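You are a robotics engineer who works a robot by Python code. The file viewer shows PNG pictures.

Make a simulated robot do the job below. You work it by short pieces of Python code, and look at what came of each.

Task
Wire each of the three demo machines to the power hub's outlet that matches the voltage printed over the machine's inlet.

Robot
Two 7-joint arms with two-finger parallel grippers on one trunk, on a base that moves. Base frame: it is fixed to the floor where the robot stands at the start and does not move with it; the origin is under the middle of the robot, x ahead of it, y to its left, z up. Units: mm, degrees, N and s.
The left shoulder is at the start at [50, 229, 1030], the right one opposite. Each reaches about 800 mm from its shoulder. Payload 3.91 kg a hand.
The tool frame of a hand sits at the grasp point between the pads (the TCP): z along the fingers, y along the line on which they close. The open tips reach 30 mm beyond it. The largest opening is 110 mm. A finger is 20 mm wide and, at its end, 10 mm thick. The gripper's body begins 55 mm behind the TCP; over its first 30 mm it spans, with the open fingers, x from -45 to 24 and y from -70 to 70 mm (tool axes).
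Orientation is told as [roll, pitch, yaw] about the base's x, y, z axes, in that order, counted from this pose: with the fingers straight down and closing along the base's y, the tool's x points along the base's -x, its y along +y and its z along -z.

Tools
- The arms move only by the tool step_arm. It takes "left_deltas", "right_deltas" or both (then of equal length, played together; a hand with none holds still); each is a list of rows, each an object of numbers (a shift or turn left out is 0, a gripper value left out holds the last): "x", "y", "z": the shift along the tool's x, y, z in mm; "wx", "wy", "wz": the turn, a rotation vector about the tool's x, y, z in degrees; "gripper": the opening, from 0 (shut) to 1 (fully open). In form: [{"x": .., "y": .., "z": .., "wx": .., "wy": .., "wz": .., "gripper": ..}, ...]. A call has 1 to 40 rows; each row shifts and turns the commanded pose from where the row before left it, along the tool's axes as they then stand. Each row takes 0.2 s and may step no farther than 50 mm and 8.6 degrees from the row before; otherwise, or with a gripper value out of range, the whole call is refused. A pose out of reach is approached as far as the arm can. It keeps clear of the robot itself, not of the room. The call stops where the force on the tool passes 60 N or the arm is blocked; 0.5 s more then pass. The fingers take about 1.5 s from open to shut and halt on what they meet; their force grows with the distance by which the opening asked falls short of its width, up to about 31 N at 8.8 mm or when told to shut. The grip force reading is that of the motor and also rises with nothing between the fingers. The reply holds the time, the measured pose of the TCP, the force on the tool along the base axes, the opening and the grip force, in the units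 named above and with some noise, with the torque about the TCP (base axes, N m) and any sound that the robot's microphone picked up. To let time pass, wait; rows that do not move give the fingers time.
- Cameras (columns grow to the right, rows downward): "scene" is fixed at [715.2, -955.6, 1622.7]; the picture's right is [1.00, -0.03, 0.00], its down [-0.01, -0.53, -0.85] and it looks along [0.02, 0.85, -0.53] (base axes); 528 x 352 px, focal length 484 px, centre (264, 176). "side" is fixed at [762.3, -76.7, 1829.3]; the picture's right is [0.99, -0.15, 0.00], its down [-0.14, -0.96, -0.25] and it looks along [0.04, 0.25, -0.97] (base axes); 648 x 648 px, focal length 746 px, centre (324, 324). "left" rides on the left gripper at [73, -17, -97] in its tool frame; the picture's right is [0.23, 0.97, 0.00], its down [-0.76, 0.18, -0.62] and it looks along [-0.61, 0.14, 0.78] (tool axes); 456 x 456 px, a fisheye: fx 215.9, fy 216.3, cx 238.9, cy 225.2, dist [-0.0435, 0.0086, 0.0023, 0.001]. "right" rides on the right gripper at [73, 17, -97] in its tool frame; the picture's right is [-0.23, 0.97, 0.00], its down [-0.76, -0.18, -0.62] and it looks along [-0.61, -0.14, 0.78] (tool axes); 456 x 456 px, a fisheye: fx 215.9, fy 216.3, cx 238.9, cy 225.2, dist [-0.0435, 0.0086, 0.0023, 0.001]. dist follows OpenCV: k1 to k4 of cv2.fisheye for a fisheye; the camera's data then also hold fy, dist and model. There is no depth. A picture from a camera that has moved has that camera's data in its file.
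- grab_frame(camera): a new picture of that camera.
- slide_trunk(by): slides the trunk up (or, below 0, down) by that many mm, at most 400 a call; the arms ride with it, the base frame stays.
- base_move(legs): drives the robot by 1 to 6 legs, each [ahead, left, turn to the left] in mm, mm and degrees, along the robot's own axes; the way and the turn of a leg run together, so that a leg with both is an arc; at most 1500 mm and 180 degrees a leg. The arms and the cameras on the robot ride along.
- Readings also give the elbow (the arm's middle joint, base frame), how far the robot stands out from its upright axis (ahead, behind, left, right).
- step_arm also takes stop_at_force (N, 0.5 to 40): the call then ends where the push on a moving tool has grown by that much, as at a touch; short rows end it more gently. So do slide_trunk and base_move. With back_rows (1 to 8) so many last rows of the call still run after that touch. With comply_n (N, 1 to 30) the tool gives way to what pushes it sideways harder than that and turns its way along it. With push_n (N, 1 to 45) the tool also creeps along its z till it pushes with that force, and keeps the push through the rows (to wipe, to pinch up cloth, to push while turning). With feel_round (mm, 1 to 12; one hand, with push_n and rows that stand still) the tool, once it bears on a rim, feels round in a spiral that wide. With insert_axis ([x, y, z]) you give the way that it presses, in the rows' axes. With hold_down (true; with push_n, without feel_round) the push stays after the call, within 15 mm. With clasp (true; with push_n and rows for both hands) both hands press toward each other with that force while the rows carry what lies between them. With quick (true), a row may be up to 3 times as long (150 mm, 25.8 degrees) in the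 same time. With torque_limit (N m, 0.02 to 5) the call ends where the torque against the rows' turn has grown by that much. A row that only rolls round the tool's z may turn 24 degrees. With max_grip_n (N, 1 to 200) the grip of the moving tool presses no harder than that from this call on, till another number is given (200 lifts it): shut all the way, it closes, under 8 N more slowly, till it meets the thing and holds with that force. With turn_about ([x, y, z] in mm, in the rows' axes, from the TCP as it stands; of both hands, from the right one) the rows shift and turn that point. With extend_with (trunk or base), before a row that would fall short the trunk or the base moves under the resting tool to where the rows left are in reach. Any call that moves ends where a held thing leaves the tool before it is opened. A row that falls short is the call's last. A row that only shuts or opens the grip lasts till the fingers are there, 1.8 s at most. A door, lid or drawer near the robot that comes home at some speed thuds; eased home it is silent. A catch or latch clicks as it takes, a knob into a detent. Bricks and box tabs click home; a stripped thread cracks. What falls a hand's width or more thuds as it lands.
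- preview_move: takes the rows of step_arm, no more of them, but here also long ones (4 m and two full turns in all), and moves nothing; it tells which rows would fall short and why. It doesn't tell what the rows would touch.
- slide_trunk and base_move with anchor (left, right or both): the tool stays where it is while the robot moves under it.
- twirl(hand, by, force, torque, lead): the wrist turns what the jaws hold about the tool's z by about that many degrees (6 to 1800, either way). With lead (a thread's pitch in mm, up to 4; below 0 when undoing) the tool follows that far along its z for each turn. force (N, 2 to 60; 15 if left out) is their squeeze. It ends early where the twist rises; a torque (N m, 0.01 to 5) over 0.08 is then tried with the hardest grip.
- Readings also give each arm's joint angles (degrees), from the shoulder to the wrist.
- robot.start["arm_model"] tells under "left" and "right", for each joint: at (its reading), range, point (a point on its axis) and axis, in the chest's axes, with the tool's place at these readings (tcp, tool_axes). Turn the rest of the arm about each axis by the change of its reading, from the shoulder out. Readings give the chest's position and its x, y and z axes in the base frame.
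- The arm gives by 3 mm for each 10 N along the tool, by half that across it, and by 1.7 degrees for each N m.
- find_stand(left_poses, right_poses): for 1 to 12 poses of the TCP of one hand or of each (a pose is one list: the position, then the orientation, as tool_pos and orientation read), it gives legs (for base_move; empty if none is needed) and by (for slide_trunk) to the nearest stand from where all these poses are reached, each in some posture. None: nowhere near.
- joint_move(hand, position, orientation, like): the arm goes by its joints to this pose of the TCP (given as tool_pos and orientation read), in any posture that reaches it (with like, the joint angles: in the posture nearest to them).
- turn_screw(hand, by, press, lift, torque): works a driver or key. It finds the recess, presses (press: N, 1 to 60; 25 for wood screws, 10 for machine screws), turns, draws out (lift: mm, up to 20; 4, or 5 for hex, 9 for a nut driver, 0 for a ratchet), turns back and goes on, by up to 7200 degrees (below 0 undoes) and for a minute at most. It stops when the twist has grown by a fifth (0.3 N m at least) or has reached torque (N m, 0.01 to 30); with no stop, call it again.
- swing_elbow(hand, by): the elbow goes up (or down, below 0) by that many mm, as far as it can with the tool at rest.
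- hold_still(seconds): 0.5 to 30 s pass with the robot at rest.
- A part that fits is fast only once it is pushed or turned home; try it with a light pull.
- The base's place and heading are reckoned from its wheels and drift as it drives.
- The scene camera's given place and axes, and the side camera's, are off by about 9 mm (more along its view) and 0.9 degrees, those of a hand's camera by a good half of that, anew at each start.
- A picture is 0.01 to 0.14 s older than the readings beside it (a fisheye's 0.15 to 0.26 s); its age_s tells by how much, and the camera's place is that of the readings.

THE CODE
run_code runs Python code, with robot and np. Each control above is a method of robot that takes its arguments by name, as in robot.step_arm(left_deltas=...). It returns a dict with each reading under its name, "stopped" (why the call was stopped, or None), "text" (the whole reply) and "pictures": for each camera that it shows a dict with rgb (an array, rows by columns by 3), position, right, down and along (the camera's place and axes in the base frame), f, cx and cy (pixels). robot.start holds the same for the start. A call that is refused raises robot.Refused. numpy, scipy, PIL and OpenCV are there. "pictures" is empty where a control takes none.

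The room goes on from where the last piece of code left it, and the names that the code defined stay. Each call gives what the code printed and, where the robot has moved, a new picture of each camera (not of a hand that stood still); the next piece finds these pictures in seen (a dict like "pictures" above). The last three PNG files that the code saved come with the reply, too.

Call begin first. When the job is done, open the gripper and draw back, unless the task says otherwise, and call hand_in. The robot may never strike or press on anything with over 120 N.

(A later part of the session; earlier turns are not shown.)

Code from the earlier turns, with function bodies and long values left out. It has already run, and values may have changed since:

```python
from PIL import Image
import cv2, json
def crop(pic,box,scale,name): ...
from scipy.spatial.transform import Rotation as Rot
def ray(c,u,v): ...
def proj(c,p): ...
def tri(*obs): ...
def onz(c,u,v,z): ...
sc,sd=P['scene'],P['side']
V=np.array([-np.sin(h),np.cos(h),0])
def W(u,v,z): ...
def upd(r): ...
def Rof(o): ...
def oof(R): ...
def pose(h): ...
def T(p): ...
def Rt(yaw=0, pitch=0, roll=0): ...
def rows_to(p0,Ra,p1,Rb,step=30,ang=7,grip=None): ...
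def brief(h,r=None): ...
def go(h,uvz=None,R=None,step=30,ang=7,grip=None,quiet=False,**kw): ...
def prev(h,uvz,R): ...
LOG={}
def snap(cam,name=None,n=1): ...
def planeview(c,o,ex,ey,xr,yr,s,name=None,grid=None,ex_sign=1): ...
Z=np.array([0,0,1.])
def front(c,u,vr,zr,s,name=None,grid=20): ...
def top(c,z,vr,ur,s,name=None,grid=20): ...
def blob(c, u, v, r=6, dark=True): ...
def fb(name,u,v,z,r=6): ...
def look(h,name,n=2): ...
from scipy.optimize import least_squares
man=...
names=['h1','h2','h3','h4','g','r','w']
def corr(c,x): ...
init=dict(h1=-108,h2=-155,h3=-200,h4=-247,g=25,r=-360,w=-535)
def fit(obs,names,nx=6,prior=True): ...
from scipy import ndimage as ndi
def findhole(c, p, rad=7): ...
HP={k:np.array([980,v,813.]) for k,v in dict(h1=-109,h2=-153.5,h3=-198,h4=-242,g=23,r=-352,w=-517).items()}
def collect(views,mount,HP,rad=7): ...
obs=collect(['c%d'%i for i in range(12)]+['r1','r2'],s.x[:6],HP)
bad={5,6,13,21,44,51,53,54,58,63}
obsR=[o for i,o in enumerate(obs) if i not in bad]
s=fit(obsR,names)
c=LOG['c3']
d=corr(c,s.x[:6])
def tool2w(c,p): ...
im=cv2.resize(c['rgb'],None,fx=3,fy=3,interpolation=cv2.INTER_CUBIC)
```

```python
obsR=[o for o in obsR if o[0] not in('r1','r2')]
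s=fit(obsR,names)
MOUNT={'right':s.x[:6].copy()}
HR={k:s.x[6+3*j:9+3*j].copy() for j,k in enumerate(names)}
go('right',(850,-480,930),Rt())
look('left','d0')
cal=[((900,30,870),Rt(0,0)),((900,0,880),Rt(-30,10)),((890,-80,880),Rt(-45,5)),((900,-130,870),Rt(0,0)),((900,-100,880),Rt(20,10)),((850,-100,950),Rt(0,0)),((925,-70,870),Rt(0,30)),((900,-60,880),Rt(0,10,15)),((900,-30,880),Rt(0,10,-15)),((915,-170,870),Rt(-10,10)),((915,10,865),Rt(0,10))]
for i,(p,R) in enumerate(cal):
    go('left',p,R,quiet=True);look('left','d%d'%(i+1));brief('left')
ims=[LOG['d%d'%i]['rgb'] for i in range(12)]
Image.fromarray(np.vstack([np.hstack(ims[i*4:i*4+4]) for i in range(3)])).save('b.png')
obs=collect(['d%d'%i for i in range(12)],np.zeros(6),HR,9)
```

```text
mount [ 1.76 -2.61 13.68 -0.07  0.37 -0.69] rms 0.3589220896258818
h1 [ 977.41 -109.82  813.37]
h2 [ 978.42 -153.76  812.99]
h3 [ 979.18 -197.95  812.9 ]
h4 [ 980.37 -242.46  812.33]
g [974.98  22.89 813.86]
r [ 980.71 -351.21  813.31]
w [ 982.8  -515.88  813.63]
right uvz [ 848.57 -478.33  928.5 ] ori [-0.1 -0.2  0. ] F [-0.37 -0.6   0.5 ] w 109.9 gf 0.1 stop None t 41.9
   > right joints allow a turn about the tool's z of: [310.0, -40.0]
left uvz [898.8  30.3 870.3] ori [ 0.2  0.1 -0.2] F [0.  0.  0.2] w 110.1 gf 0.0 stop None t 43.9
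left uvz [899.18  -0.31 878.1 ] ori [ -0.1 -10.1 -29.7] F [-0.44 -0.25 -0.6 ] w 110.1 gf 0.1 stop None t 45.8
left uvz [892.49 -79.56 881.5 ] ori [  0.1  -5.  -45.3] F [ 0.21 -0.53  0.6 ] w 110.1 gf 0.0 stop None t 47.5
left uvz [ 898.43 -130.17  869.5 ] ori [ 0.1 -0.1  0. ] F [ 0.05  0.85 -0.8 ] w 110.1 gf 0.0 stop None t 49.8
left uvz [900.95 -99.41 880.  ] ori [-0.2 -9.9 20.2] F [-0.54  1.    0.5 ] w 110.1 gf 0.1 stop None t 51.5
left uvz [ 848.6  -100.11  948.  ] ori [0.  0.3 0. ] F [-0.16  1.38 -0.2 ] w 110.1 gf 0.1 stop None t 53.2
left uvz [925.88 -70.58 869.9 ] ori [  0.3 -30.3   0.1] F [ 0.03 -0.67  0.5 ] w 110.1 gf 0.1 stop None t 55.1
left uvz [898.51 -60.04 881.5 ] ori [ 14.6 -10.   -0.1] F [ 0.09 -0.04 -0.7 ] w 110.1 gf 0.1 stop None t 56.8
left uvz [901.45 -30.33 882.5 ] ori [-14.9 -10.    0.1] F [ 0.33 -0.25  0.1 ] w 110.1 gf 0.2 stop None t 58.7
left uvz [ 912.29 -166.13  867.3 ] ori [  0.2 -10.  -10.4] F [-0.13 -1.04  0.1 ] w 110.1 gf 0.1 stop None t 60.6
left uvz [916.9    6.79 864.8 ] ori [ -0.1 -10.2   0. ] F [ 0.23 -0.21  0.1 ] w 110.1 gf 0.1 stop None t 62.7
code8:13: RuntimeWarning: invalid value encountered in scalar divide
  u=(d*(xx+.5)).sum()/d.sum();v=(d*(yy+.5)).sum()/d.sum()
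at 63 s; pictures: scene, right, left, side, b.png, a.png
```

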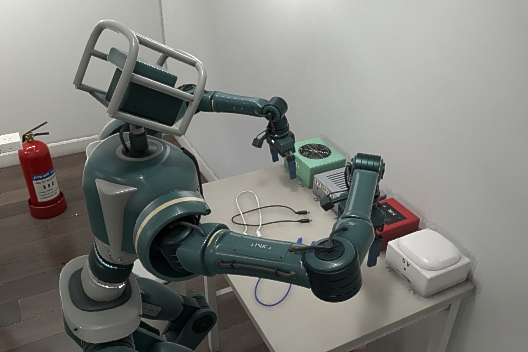

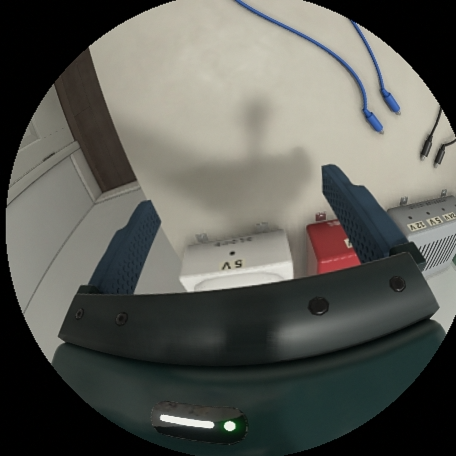

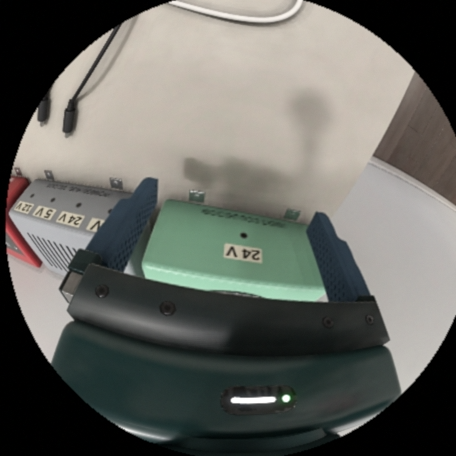

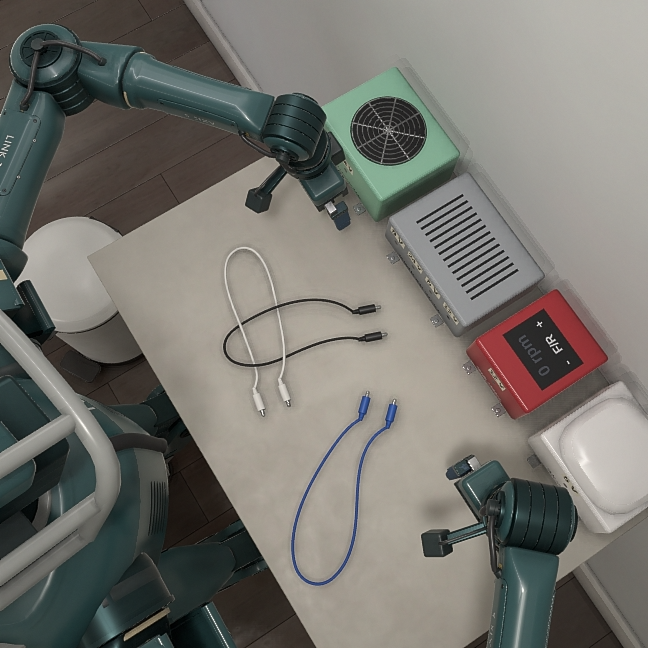

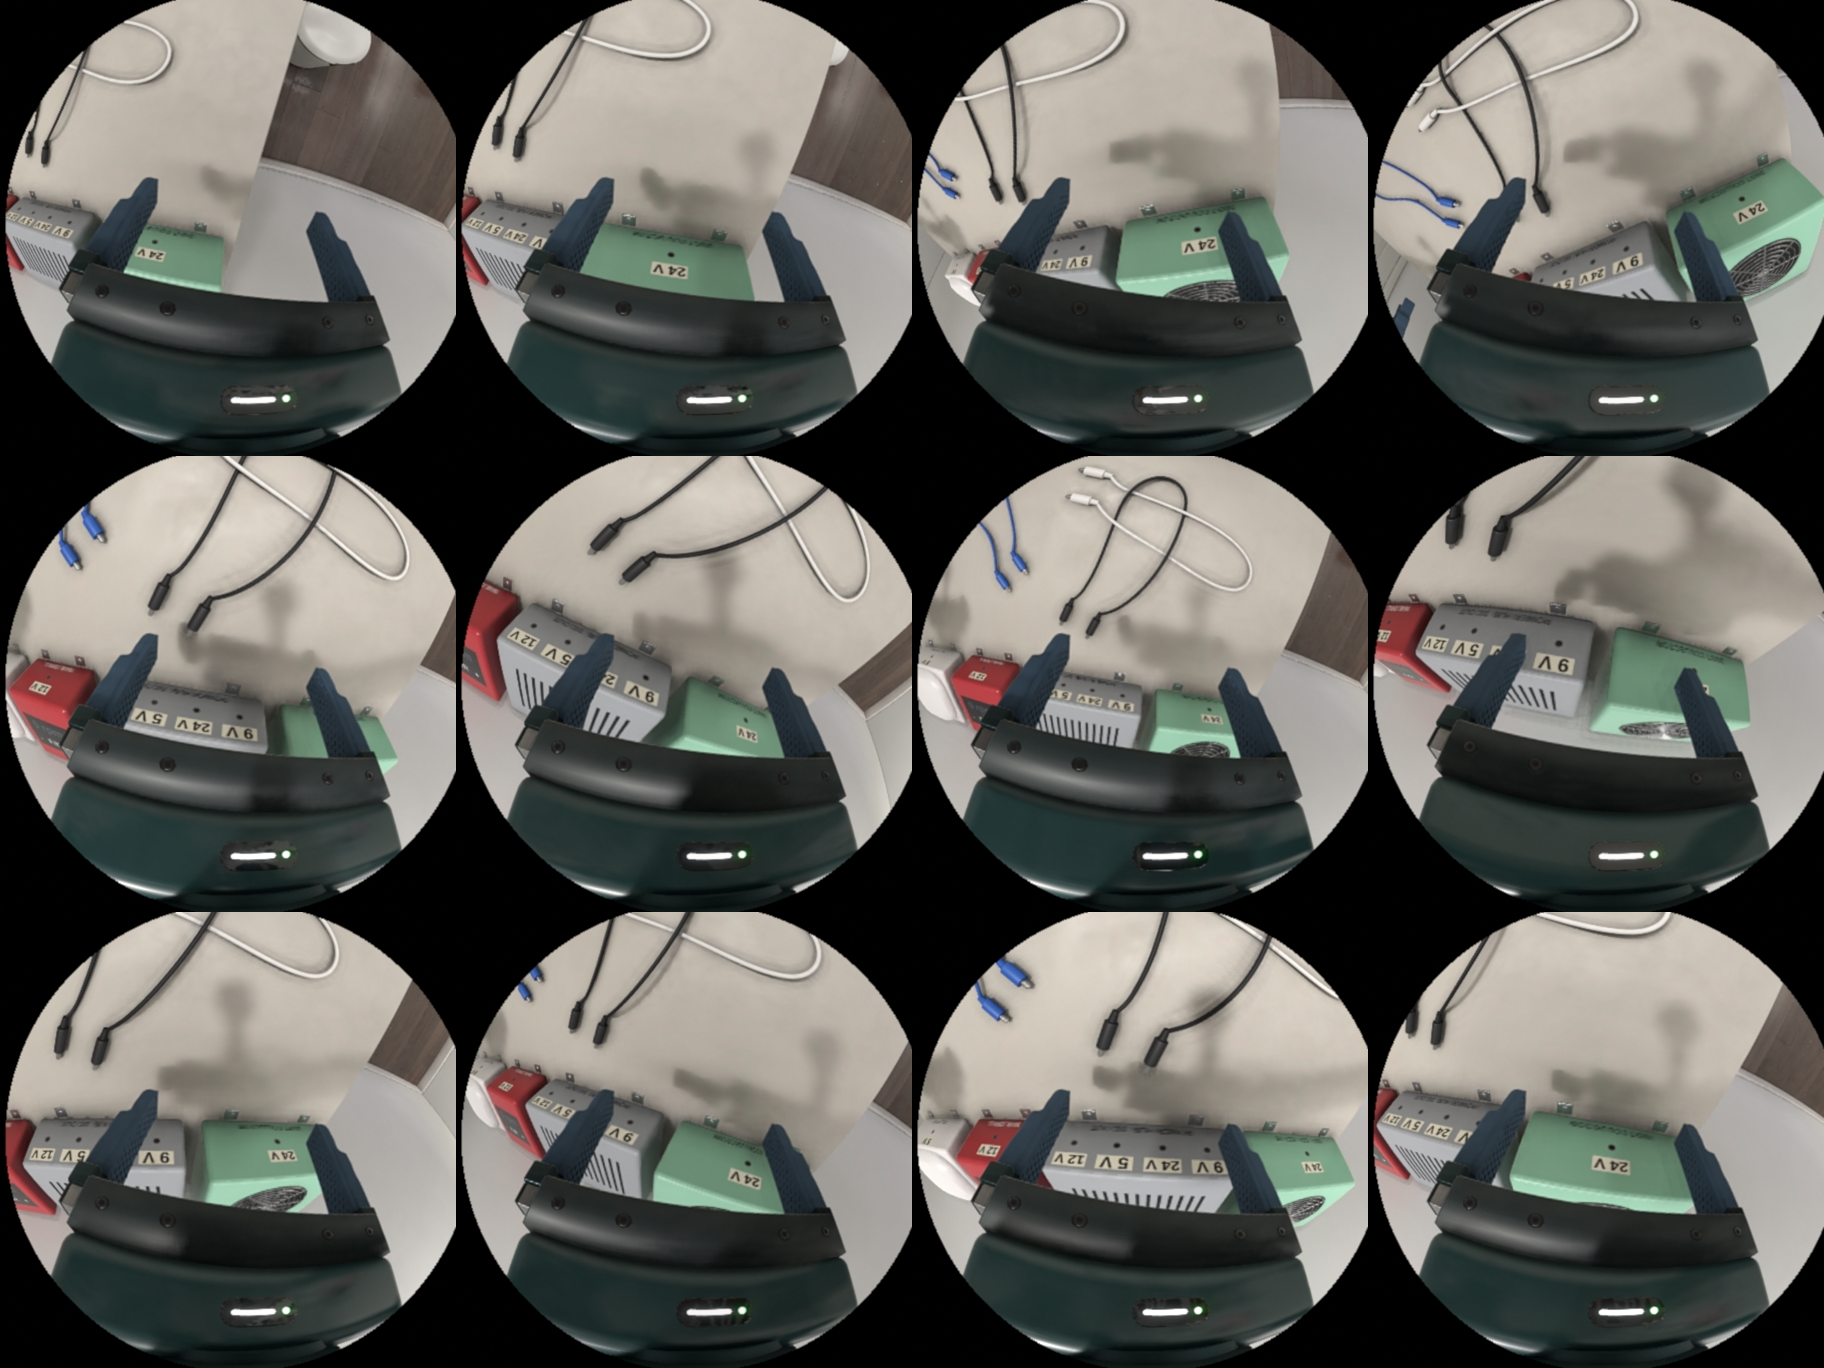

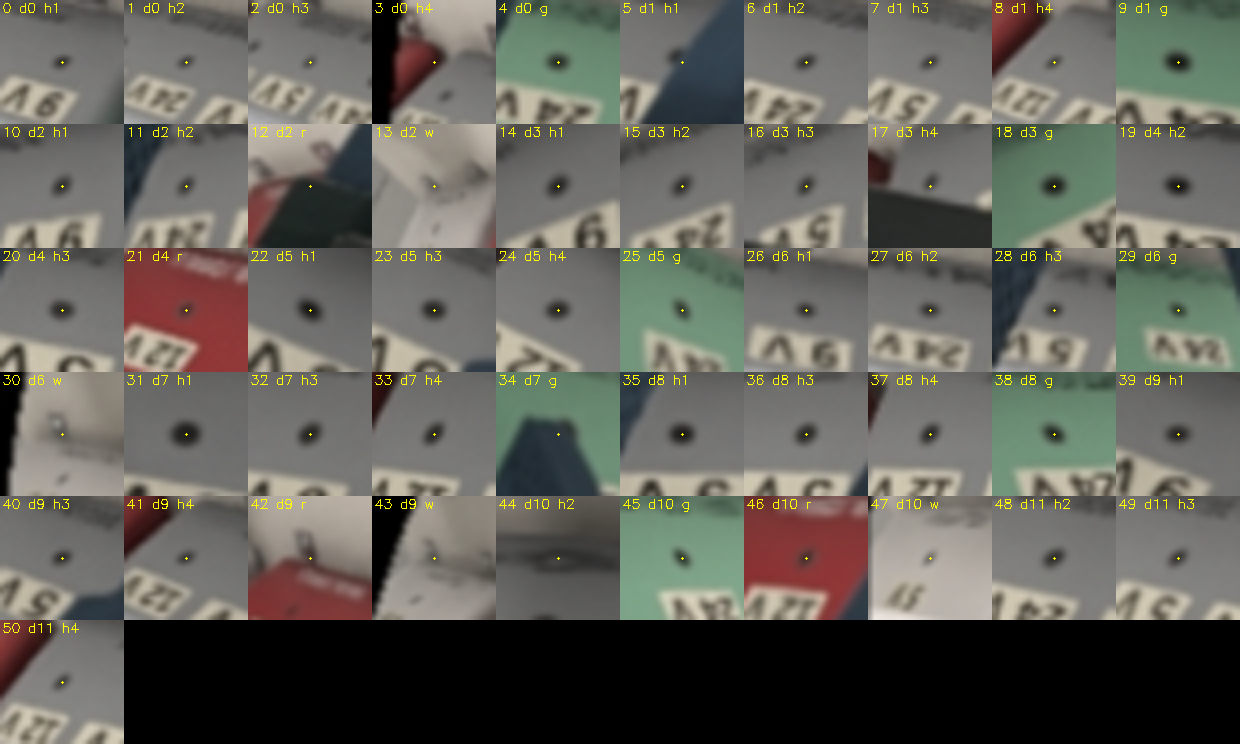

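```python
bad={3,5,12,13,17,30,34,42,43,44}
obsL=[o for i,o in enumerate(obs) if i not in bad]
s=fit(obsL,names)
MOUNT['left']=s.x[:6].copy()
HL={k:s.x[6+3*j:9+3*j].copy() for j,k in enumerate(names)}
c=LOG['d4'];d=corr(c,MOUNT['left'])
im=cv2.resize(c['rgb'],None,fx=3,fy=3,interpolation=cv2.INTER_CUBIC)
for cc,col in((c,(255,0,0)),(d,(0,255,0))):
    for x in(-10,10):
        for y in(-65,-55,55,65):
            q=proj(cc,tool2w(c,[x,y,30]))*3;cv2.circle(im,(int(q[0]),int(q[1])),2,col,-1)
Image.fromarray(im[400:900,250:1200]).save('a.png')
def C(n): c=LOG[n];return corr(c,MOUNT[c['hand']])
top(C('c5'),785,(0,-400),(960,620),3,'b.png')
top(C('d6'),785,(0,-400),(960,620),3,'c.png')
go('left',(850,60,930),Rt())
go('right',(860,-480,840),Rt(),grip=0)
r=go('right',(860,-480,795),Rt(),step=2,stop_at_force=3)
```

```text
mount [-1.31 -5.57 -0.12  0.75  0.67 -0.28] rms 0.3736454126366419
h1 [ 980.27 -109.98  814.02]
h2 [ 980.11 -153.96  815.19]
h3 [ 981.54 -198.47  814.22]
h4 [ 983.16 -243.14  813.67]
g [976.12  23.94 816.14]
r [ 984.13 -352.87  814.51]
w [ 991.45 -528.13  811.39]
left uvz [850.52  58.92 930.8 ] ori [-0.1 -0.1 -0.1] F [-0.35  0.7   0.4 ] w 110.1 gf 0.0 stop None t 63.9
   > left joints allow a turn about the tool's z of: [40.0, -300.0]
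right uvz [ 858.57 -479.43  839.  ] ori [0.  0.4 0. ] F [ 0.54 -0.02  0.3 ] w 37.3 gf 0.0 stop None t 64.9
   > right joints allow a turn about the tool's z of: [300.0, -40.0]
right uvz [ 859.75 -480.48  809.4 ] ori [-0.3 -0.2  0. ] F [-0.11 -1.26 -0.1 ] w 0.1 gf 24.6 stop stopped in row 18 (right hand): the force on the tool changed by as much as was asked; the commanded pose now lies on the row's line, as far along as the tool got t 69.2
   > right joints allow a turn about the tool's z of: [300.0, -40.0]
   > stopped in row 18 (right hand): the force on the tool changed by as much as was asked; the commanded pose now lies on the row's line, as far along as the tool got
at 69 s; pictures: scene, right, left, side, a.png, b.png, c.png
```

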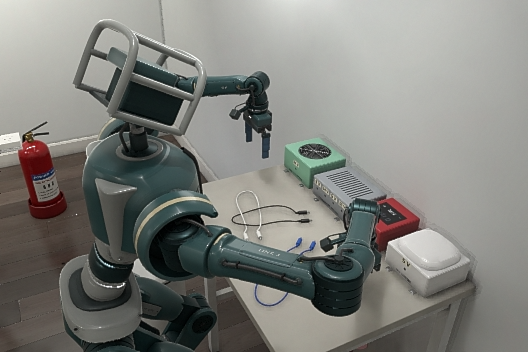

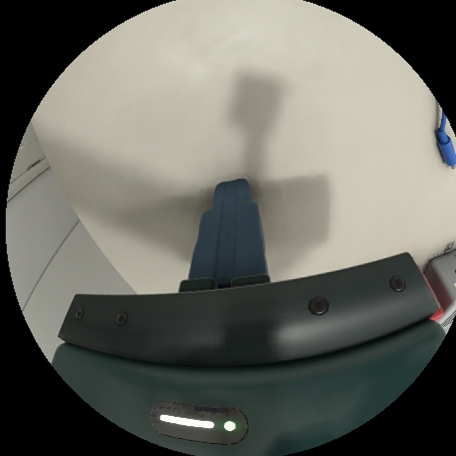

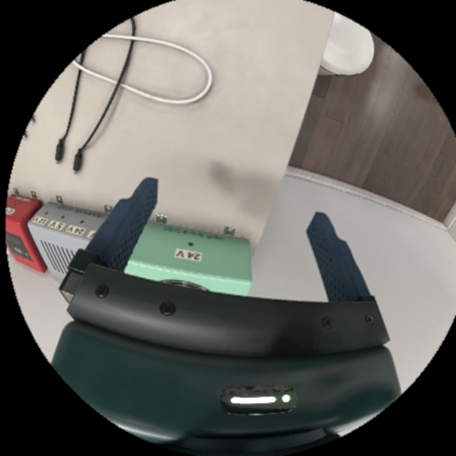

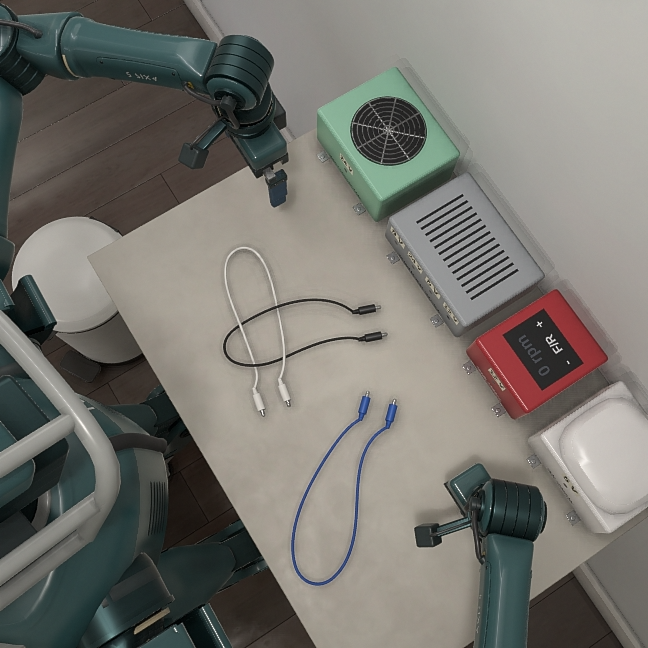

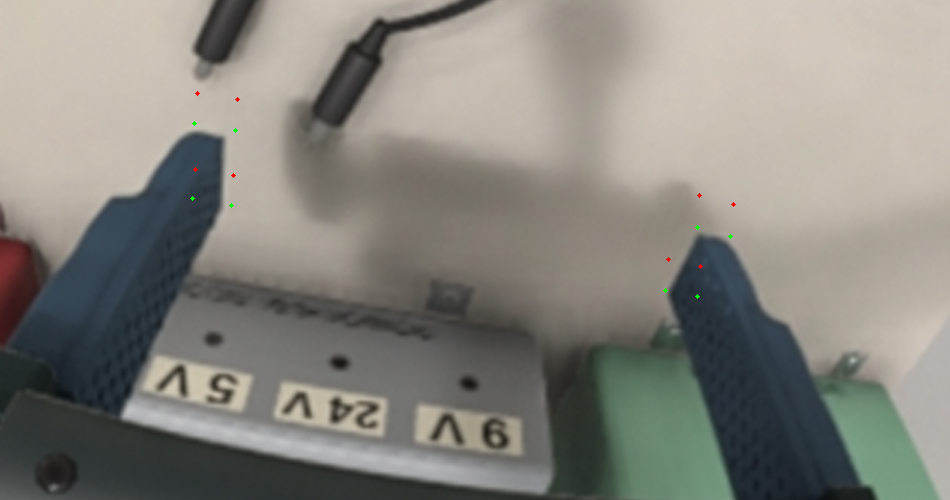

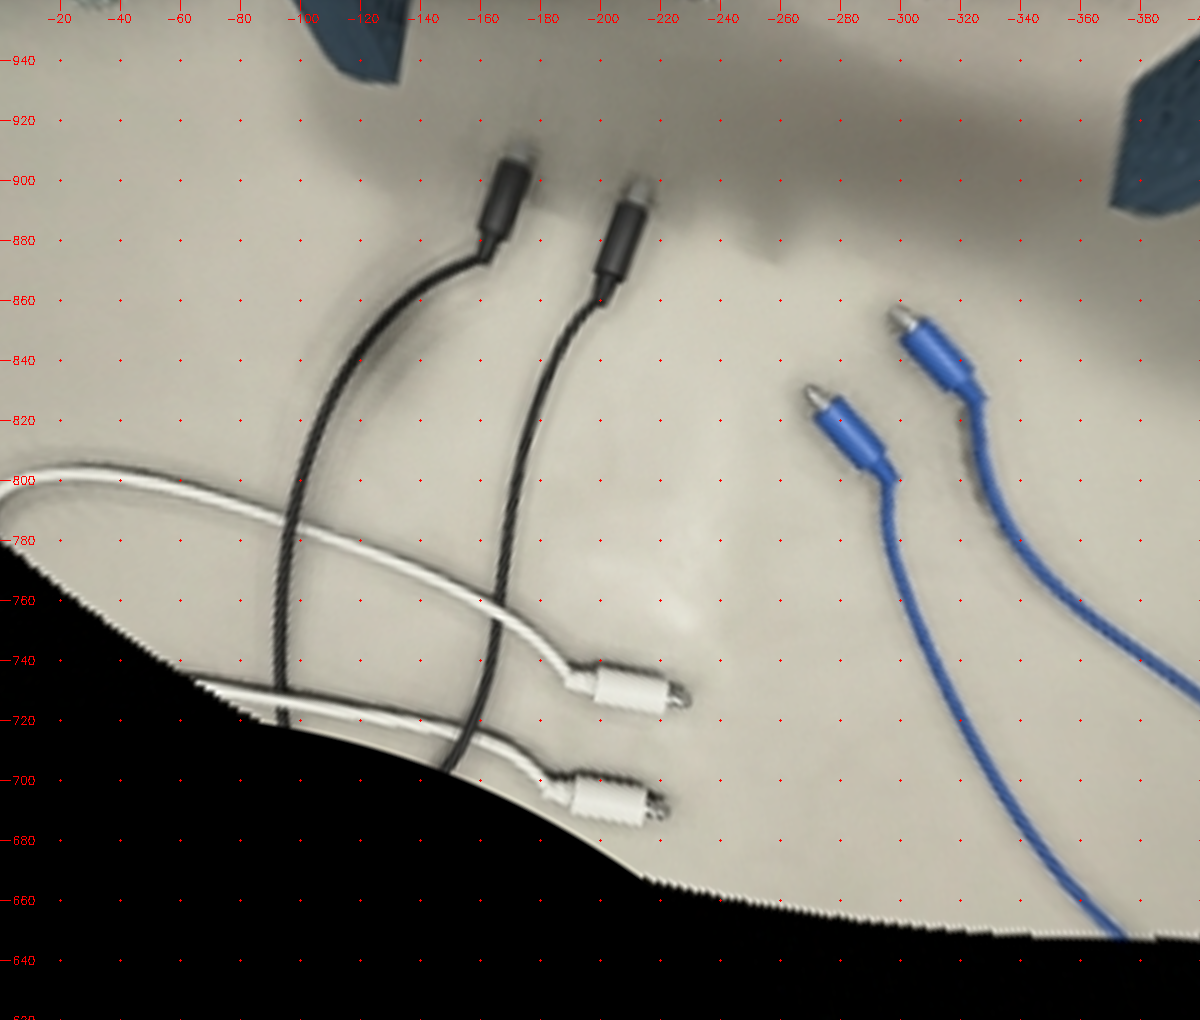

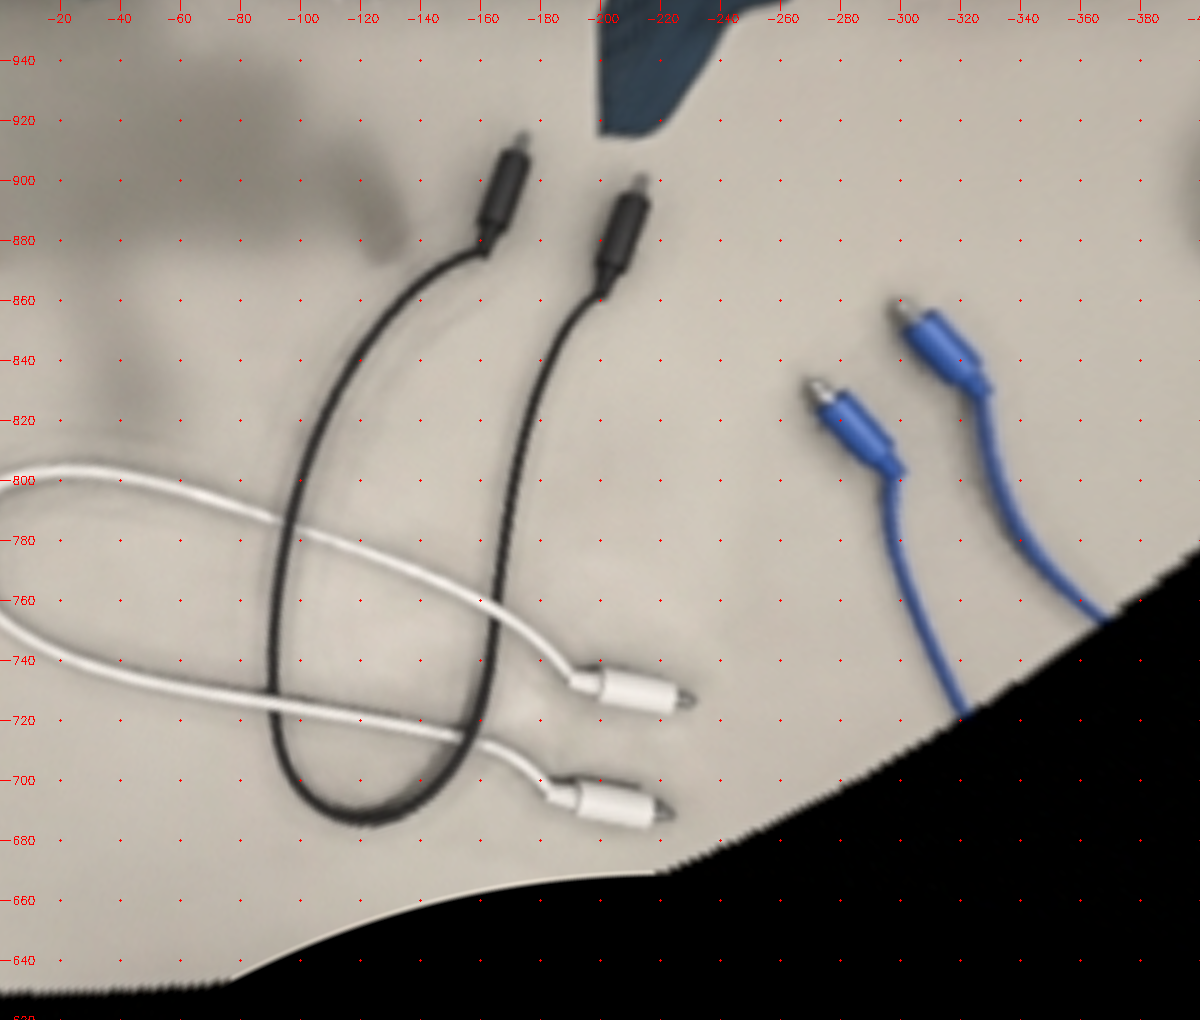

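```python
go('right',(850,-480,900),Rt(),grip=1)
FC={'left':[((10,-55,30),(158,179.0)),((-10,-55,30),(157,201.7)),((10,55,30),(316,211.7)),((-10,55,30),(306.5,229))],
'right':[((10,-55,30),(151.2,199.7)),((-10,-55,30),(161.5,221.7)),((10,55,30),(321.7,166.3)),((-10,55,30),(322.3,193.3))]}
def fit2(obs,names,hand,wf=1.0):
    vs=sorted({o[0] for o in obs})
    def res(x):
        o=[];cs={n:corr(LOG[n],x[:6]) for n in vs}
        for n,k,b in obs:
            j=names.index(k);o+=list(proj(cs[n],W(*x[6+3*j:9+3*j]))-b)
        for p,b in FC[hand]:
            o+=list(wf*(np.mean([proj(cs[n],tool2w(cs[n],p)) for n in vs],0)-b))
        o+=list((x[6:]-x0[6:])*1e-3)
        return np.array(o)
    x0=np.r_[np.zeros(6),np.array([[980,init[k],815] for k in names]).ravel()]
    s=least_squares(res,x0)
    print('mount',s.x[:6],'rms',np.sqrt(np.mean(s.fun[:2*len(obs)]**2)),'fing',s.fun[2*len(obs):2*len(obs)+8]/wf)
    d={k:s.x[6+3*j:9+3*j] for j,k in enumerate(names)};print(d)
    return s.x[:6],d
MOUNT['right'],HR=fit2(obsR,names,'right',0.5)
MOUNT['left'],HL=fit2(obsL,names,'left',0.7)
# overhead camera registration
pts=[((895,-167.5,784.5),(367,309)),((880.5,-208,784.5),(373.4,336.8)),((815.5,-283,784.5),(364.6,405.2)),((842.5,-312,784.5),(391.3,413)),((730,-211,784.5),(284,391.4)),((693,-203,784.5),(258.8,401)),
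(HR['g'],(346,170.4)),(HR['w'],(565,485)),(HR['h1'],(396.4,243.4)),(HR['h4'],(448.4,318))]
s=least_squares(lambda x:np.r_[np.concatenate([proj(corr(sd,x),W(*p))-b for p,b in pts]),x[3:]*0.5],np.zeros(6))
MOUNT['side']=s.x;print(s.x,s.fun)
def side(name='a.png',vr=(170,-640),ur=(1020,570),s=1.6,z=783,n=2):
    c=corr(snap('side',None,n),MOUNT['side']);top(c,z,vr,ur,s,name,grid=50 if s<3 else 20);return c
top(corr(sd,MOUNT['side']),783,(170,-640),(1020,570),1.6,'a.png',50)
```

```text
right uvz [ 849.46 -479.81  900.6 ] ori [ 0.6 -0.1  0.2] F [0.36 0.82 0.3 ] w 98.4 gf 1.0 stop None t 70.5
   > right joints allow a turn about the tool's z of: [310.0, -40.0]
mount [ 2.21 -1.26 13.5   0.06  0.36 -0.71] rms 0.373524484025364 fing [ 0.58  0.05  1.81  1.28 -0.21  0.21 -0.22  1.13]
{'h1': array([ 977.63, -109.55,  814.32]), 'h2': array([ 978.7 , -153.57,  813.97]), 'h3': array([ 979.5 , -197.69,  813.83]), 'h4': array([ 980.53, -242.07,  813.41]), 'g': array([975.08,  22.71, 814.98]), 'r': array([ 981.18, -350.85,  814.09]), 'w': array([ 983.33, -515.54,  814.4 ])}
mount [ 0.23 -6.99  1.52  0.63  0.49 -0.32] rms 0.40641787346212543 fing [ 1.43 -1.51  1.31  1.1  -0.05 -1.48 -1.46  2.27]
{'h1': array([ 979.95, -109.  ,  813.01]), 'h2': array([ 980.1 , -153.12,  813.83]), 'h3': array([ 981.26, -197.36,  813.1 ]), 'h4': array([ 982.66, -241.71,  812.7 ]), 'g': array([976.47,  24.67, 814.27]), 'r': array([ 981.07, -348.43,  815.78]), 'w': array([ 991.55, -527.73,  810.34])}
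[-22.11  20.24   9.79   0.94   2.23  -1.27] [ 0.37  0.11  0.53  0.51 -1.03 -0.21 -0.35 -0.24  0.54  1.09 -0.12  0.15  0.42  0.6  -0.33  0.15 -0.24 -1.21  0.28 -0.95  0.47  1.11 -0.64]
at 71 s; pictures: scene, right, side, a.png
```

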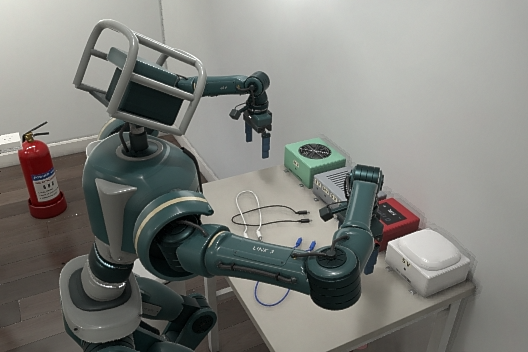

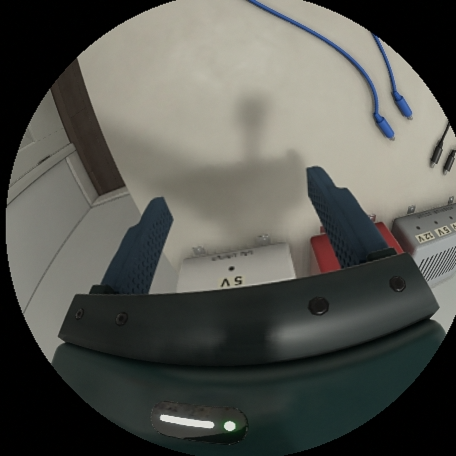

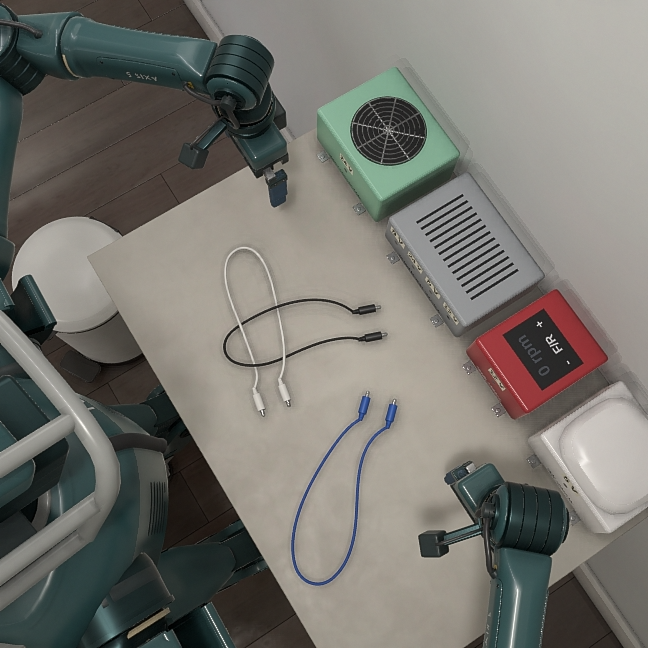

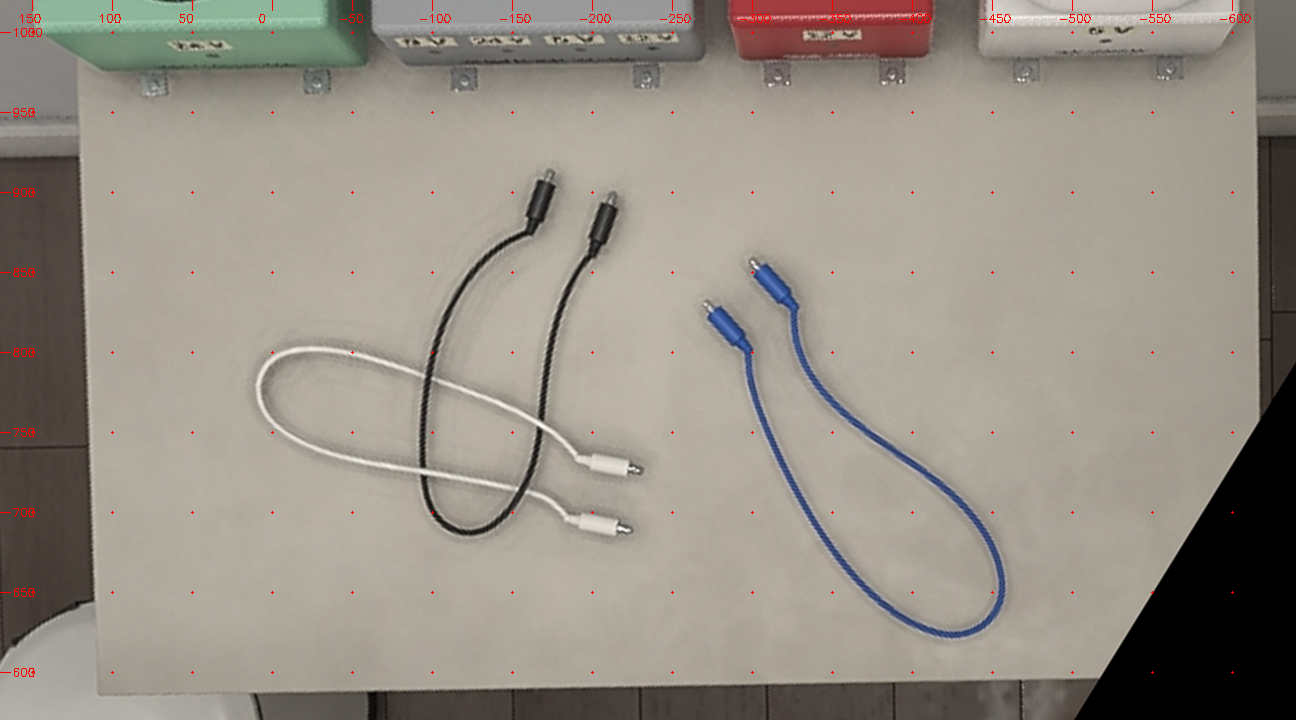

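```python
def goto(h,uvz,R,tol=0.7,n=2,**kw):
    r=go(h,uvz,R,quiet=True,**kw)
    for i in range(n):
        if r['stopped']: break
        p,Rr=pose(h)
        if np.linalg.norm(p-W(*uvz))<tol and np.linalg.norm(Rot.from_matrix(Rr.T@R).as_rotvec(degrees=True))<0.4: break
        r=go(h,uvz,R,quiet=True)
    brief(h,r if r['stopped'] else None);return r
def grip(h,g,n=1,**kw):
    r=upd(robot.step_arm(**{h+'_deltas':[{'gripper':g}]+[{}]*(n-1)},**kw));brief(h,r if r['stopped'] else None);return r
def lk(h,name='tmp',n=2):
    look(h,name,n);return C(name)
goto('left',(778,7,850),Rt(),grip=0.22)
c=lk('left')
top(c,782,(80,-80),(860,720),5,'a.png')
```

```text
left uvz [777.67   7.81 849.3 ] ori [-0.2 -0.1  0. ] F [-1.3   0.02 -0.5 ] w 24.4 gf 0.1 stop None t 73.0
at 74 s; pictures: scene, left, side, a.png
```

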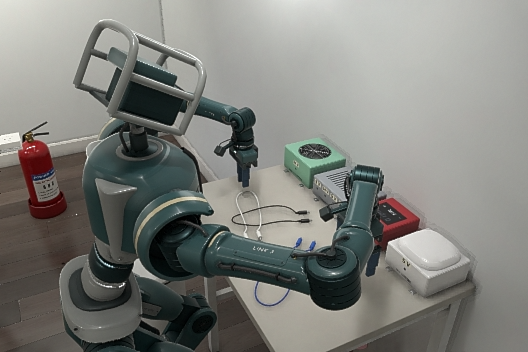

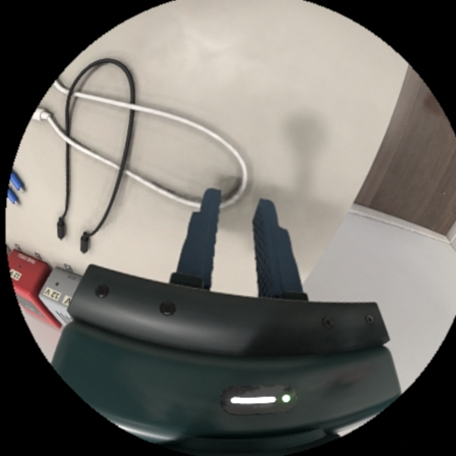

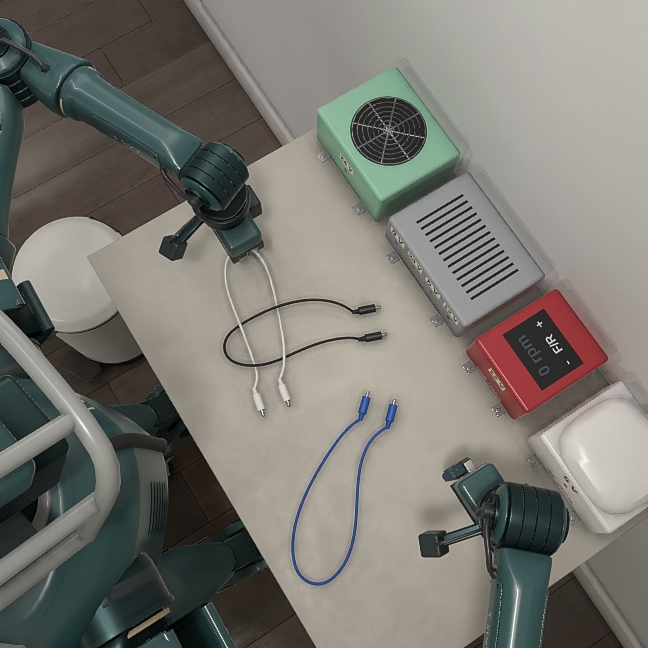

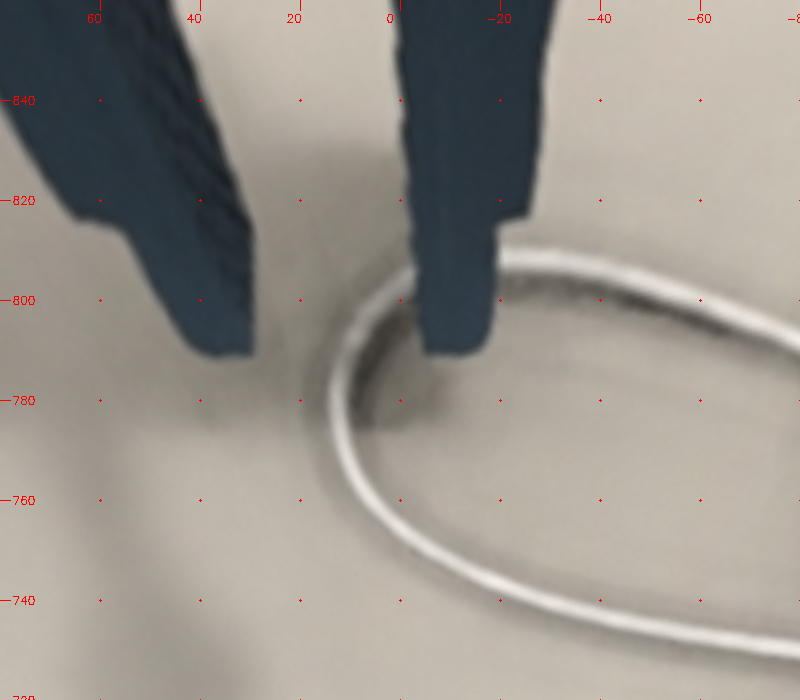

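```python
goto('left',(778,10,820),Rt())
r=go('left',(778,10,802),Rt(),step=1.5,stop_at_force=2.5)
p=T(pose('left')[0]);zL=p[2]
go('left',(778,10,zL+1),Rt())
grip('left',0,max_grip_n=15)
go('left',(778,15,zL+15),Rt(),step=5)
go('left',(778,70,zL+30),Rt(),step=8)
side()
```

```text
left uvz [778.77  10.83 818.4 ] ori [-0.6 -0.2  0. ] F [-0.18  0.08 -0.2 ] w 24.4 gf 0.0 stop None t 75.2
left uvz [777.61   9.92 810.6 ] ori [0.2 0.2 0. ] F [-1.1  -0.28  0.3 ] w 24.4 gf 0.0 stop stopped in row 8 (left hand): the force on the tool changed by as much as was asked; the commanded pose now lies on the row's line, as far along as the tool got t 77.4
   > left joints allow a turn about the tool's z of: [50.0, -280.0]
   > stopped in row 8 (left hand): the force on the tool changed by as much as was asked; the commanded pose now lies on the row's line, as far along as the tool got
left uvz [779.01   9.63 811.4 ] ori [ 0.  -0.2  0. ] F [ 0.29  0.42 -0.1 ] w 24.4 gf 0.1 stop None t 78.1
   > left joints allow a turn about the tool's z of: [50.0, -280.0]
left uvz [779.01   9.63 811.6 ] ori [ 0.  -0.3  0. ] F [ 0.33 -0.25 -0.4 ] w 3.2 gf 20.4 stop None t 79.2
left uvz [777.14  14.59 825.6 ] ori [-0.3  0.5  0. ] F [ 0.58  0.07 -0.1 ] w 3.3 gf 16.1 stop None t 80.5
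   > left joints allow a turn about the tool's z of: [50.0, -280.0]
left uvz [778.43  71.76 840.2 ] ori [ 0.2 -0.6  0. ] F [-0.29  0.34 -0.1 ] w 3.3 gf 16.0 stop None t 82.7
   > left joints allow a turn about the tool's z of: [40.0, -290.0]
at 83 s; pictures: scene, left, side, a.png
```

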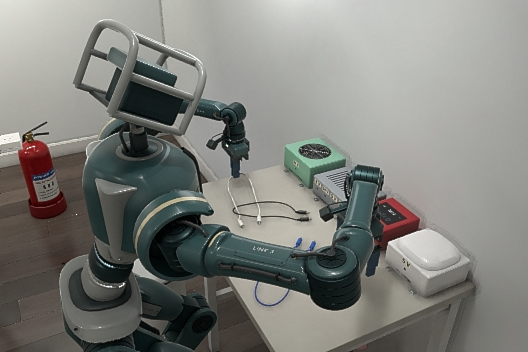

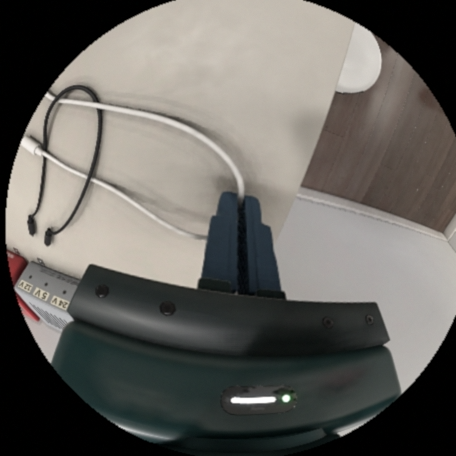

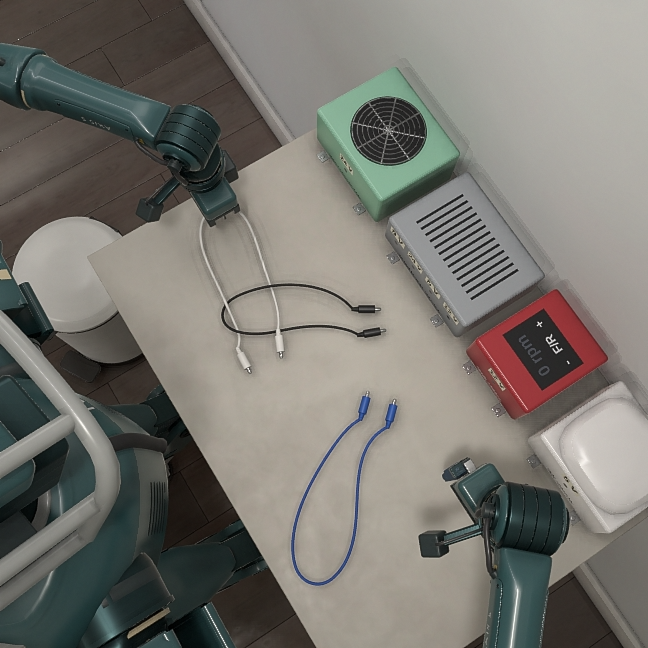

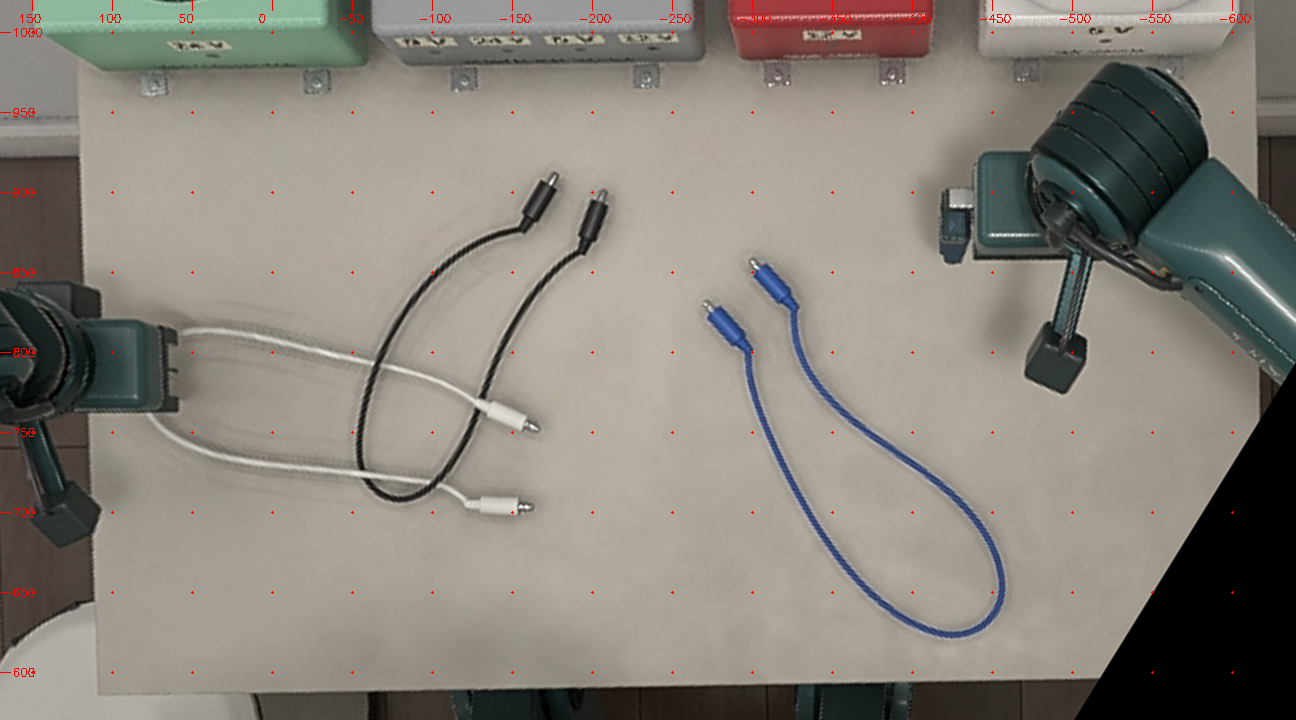

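```python
go('left',(778,50,zL+110),Rt(),step=10)
go('left',(778,30,zL+170),Rt(),step=10)
upd(robot.hold_still(seconds=1))
side()
c=snap('scene');crop(c,(190,100,350,270),6,'b.png')
```

```text
left uvz [778.94  50.69 921.3 ] ori [0.1 0.1 0.1] F [-0.64  0.28 -0.6 ] w 3.3 gf 16.2 stop None t 85.1
   > left joints allow a turn about the tool's z of: [50.0, -290.0]
left uvz [776.8   27.29 980.5 ] ori [0.1 0.1 0. ] F [-0.64  0.28 -0.6 ] w 3.3 gf 16.0 stop None t 86.9
   > left joints allow a turn about the tool's z of: [50.0, -290.0]
at 88 s; pictures: scene, left, side, a.png, b.png
```

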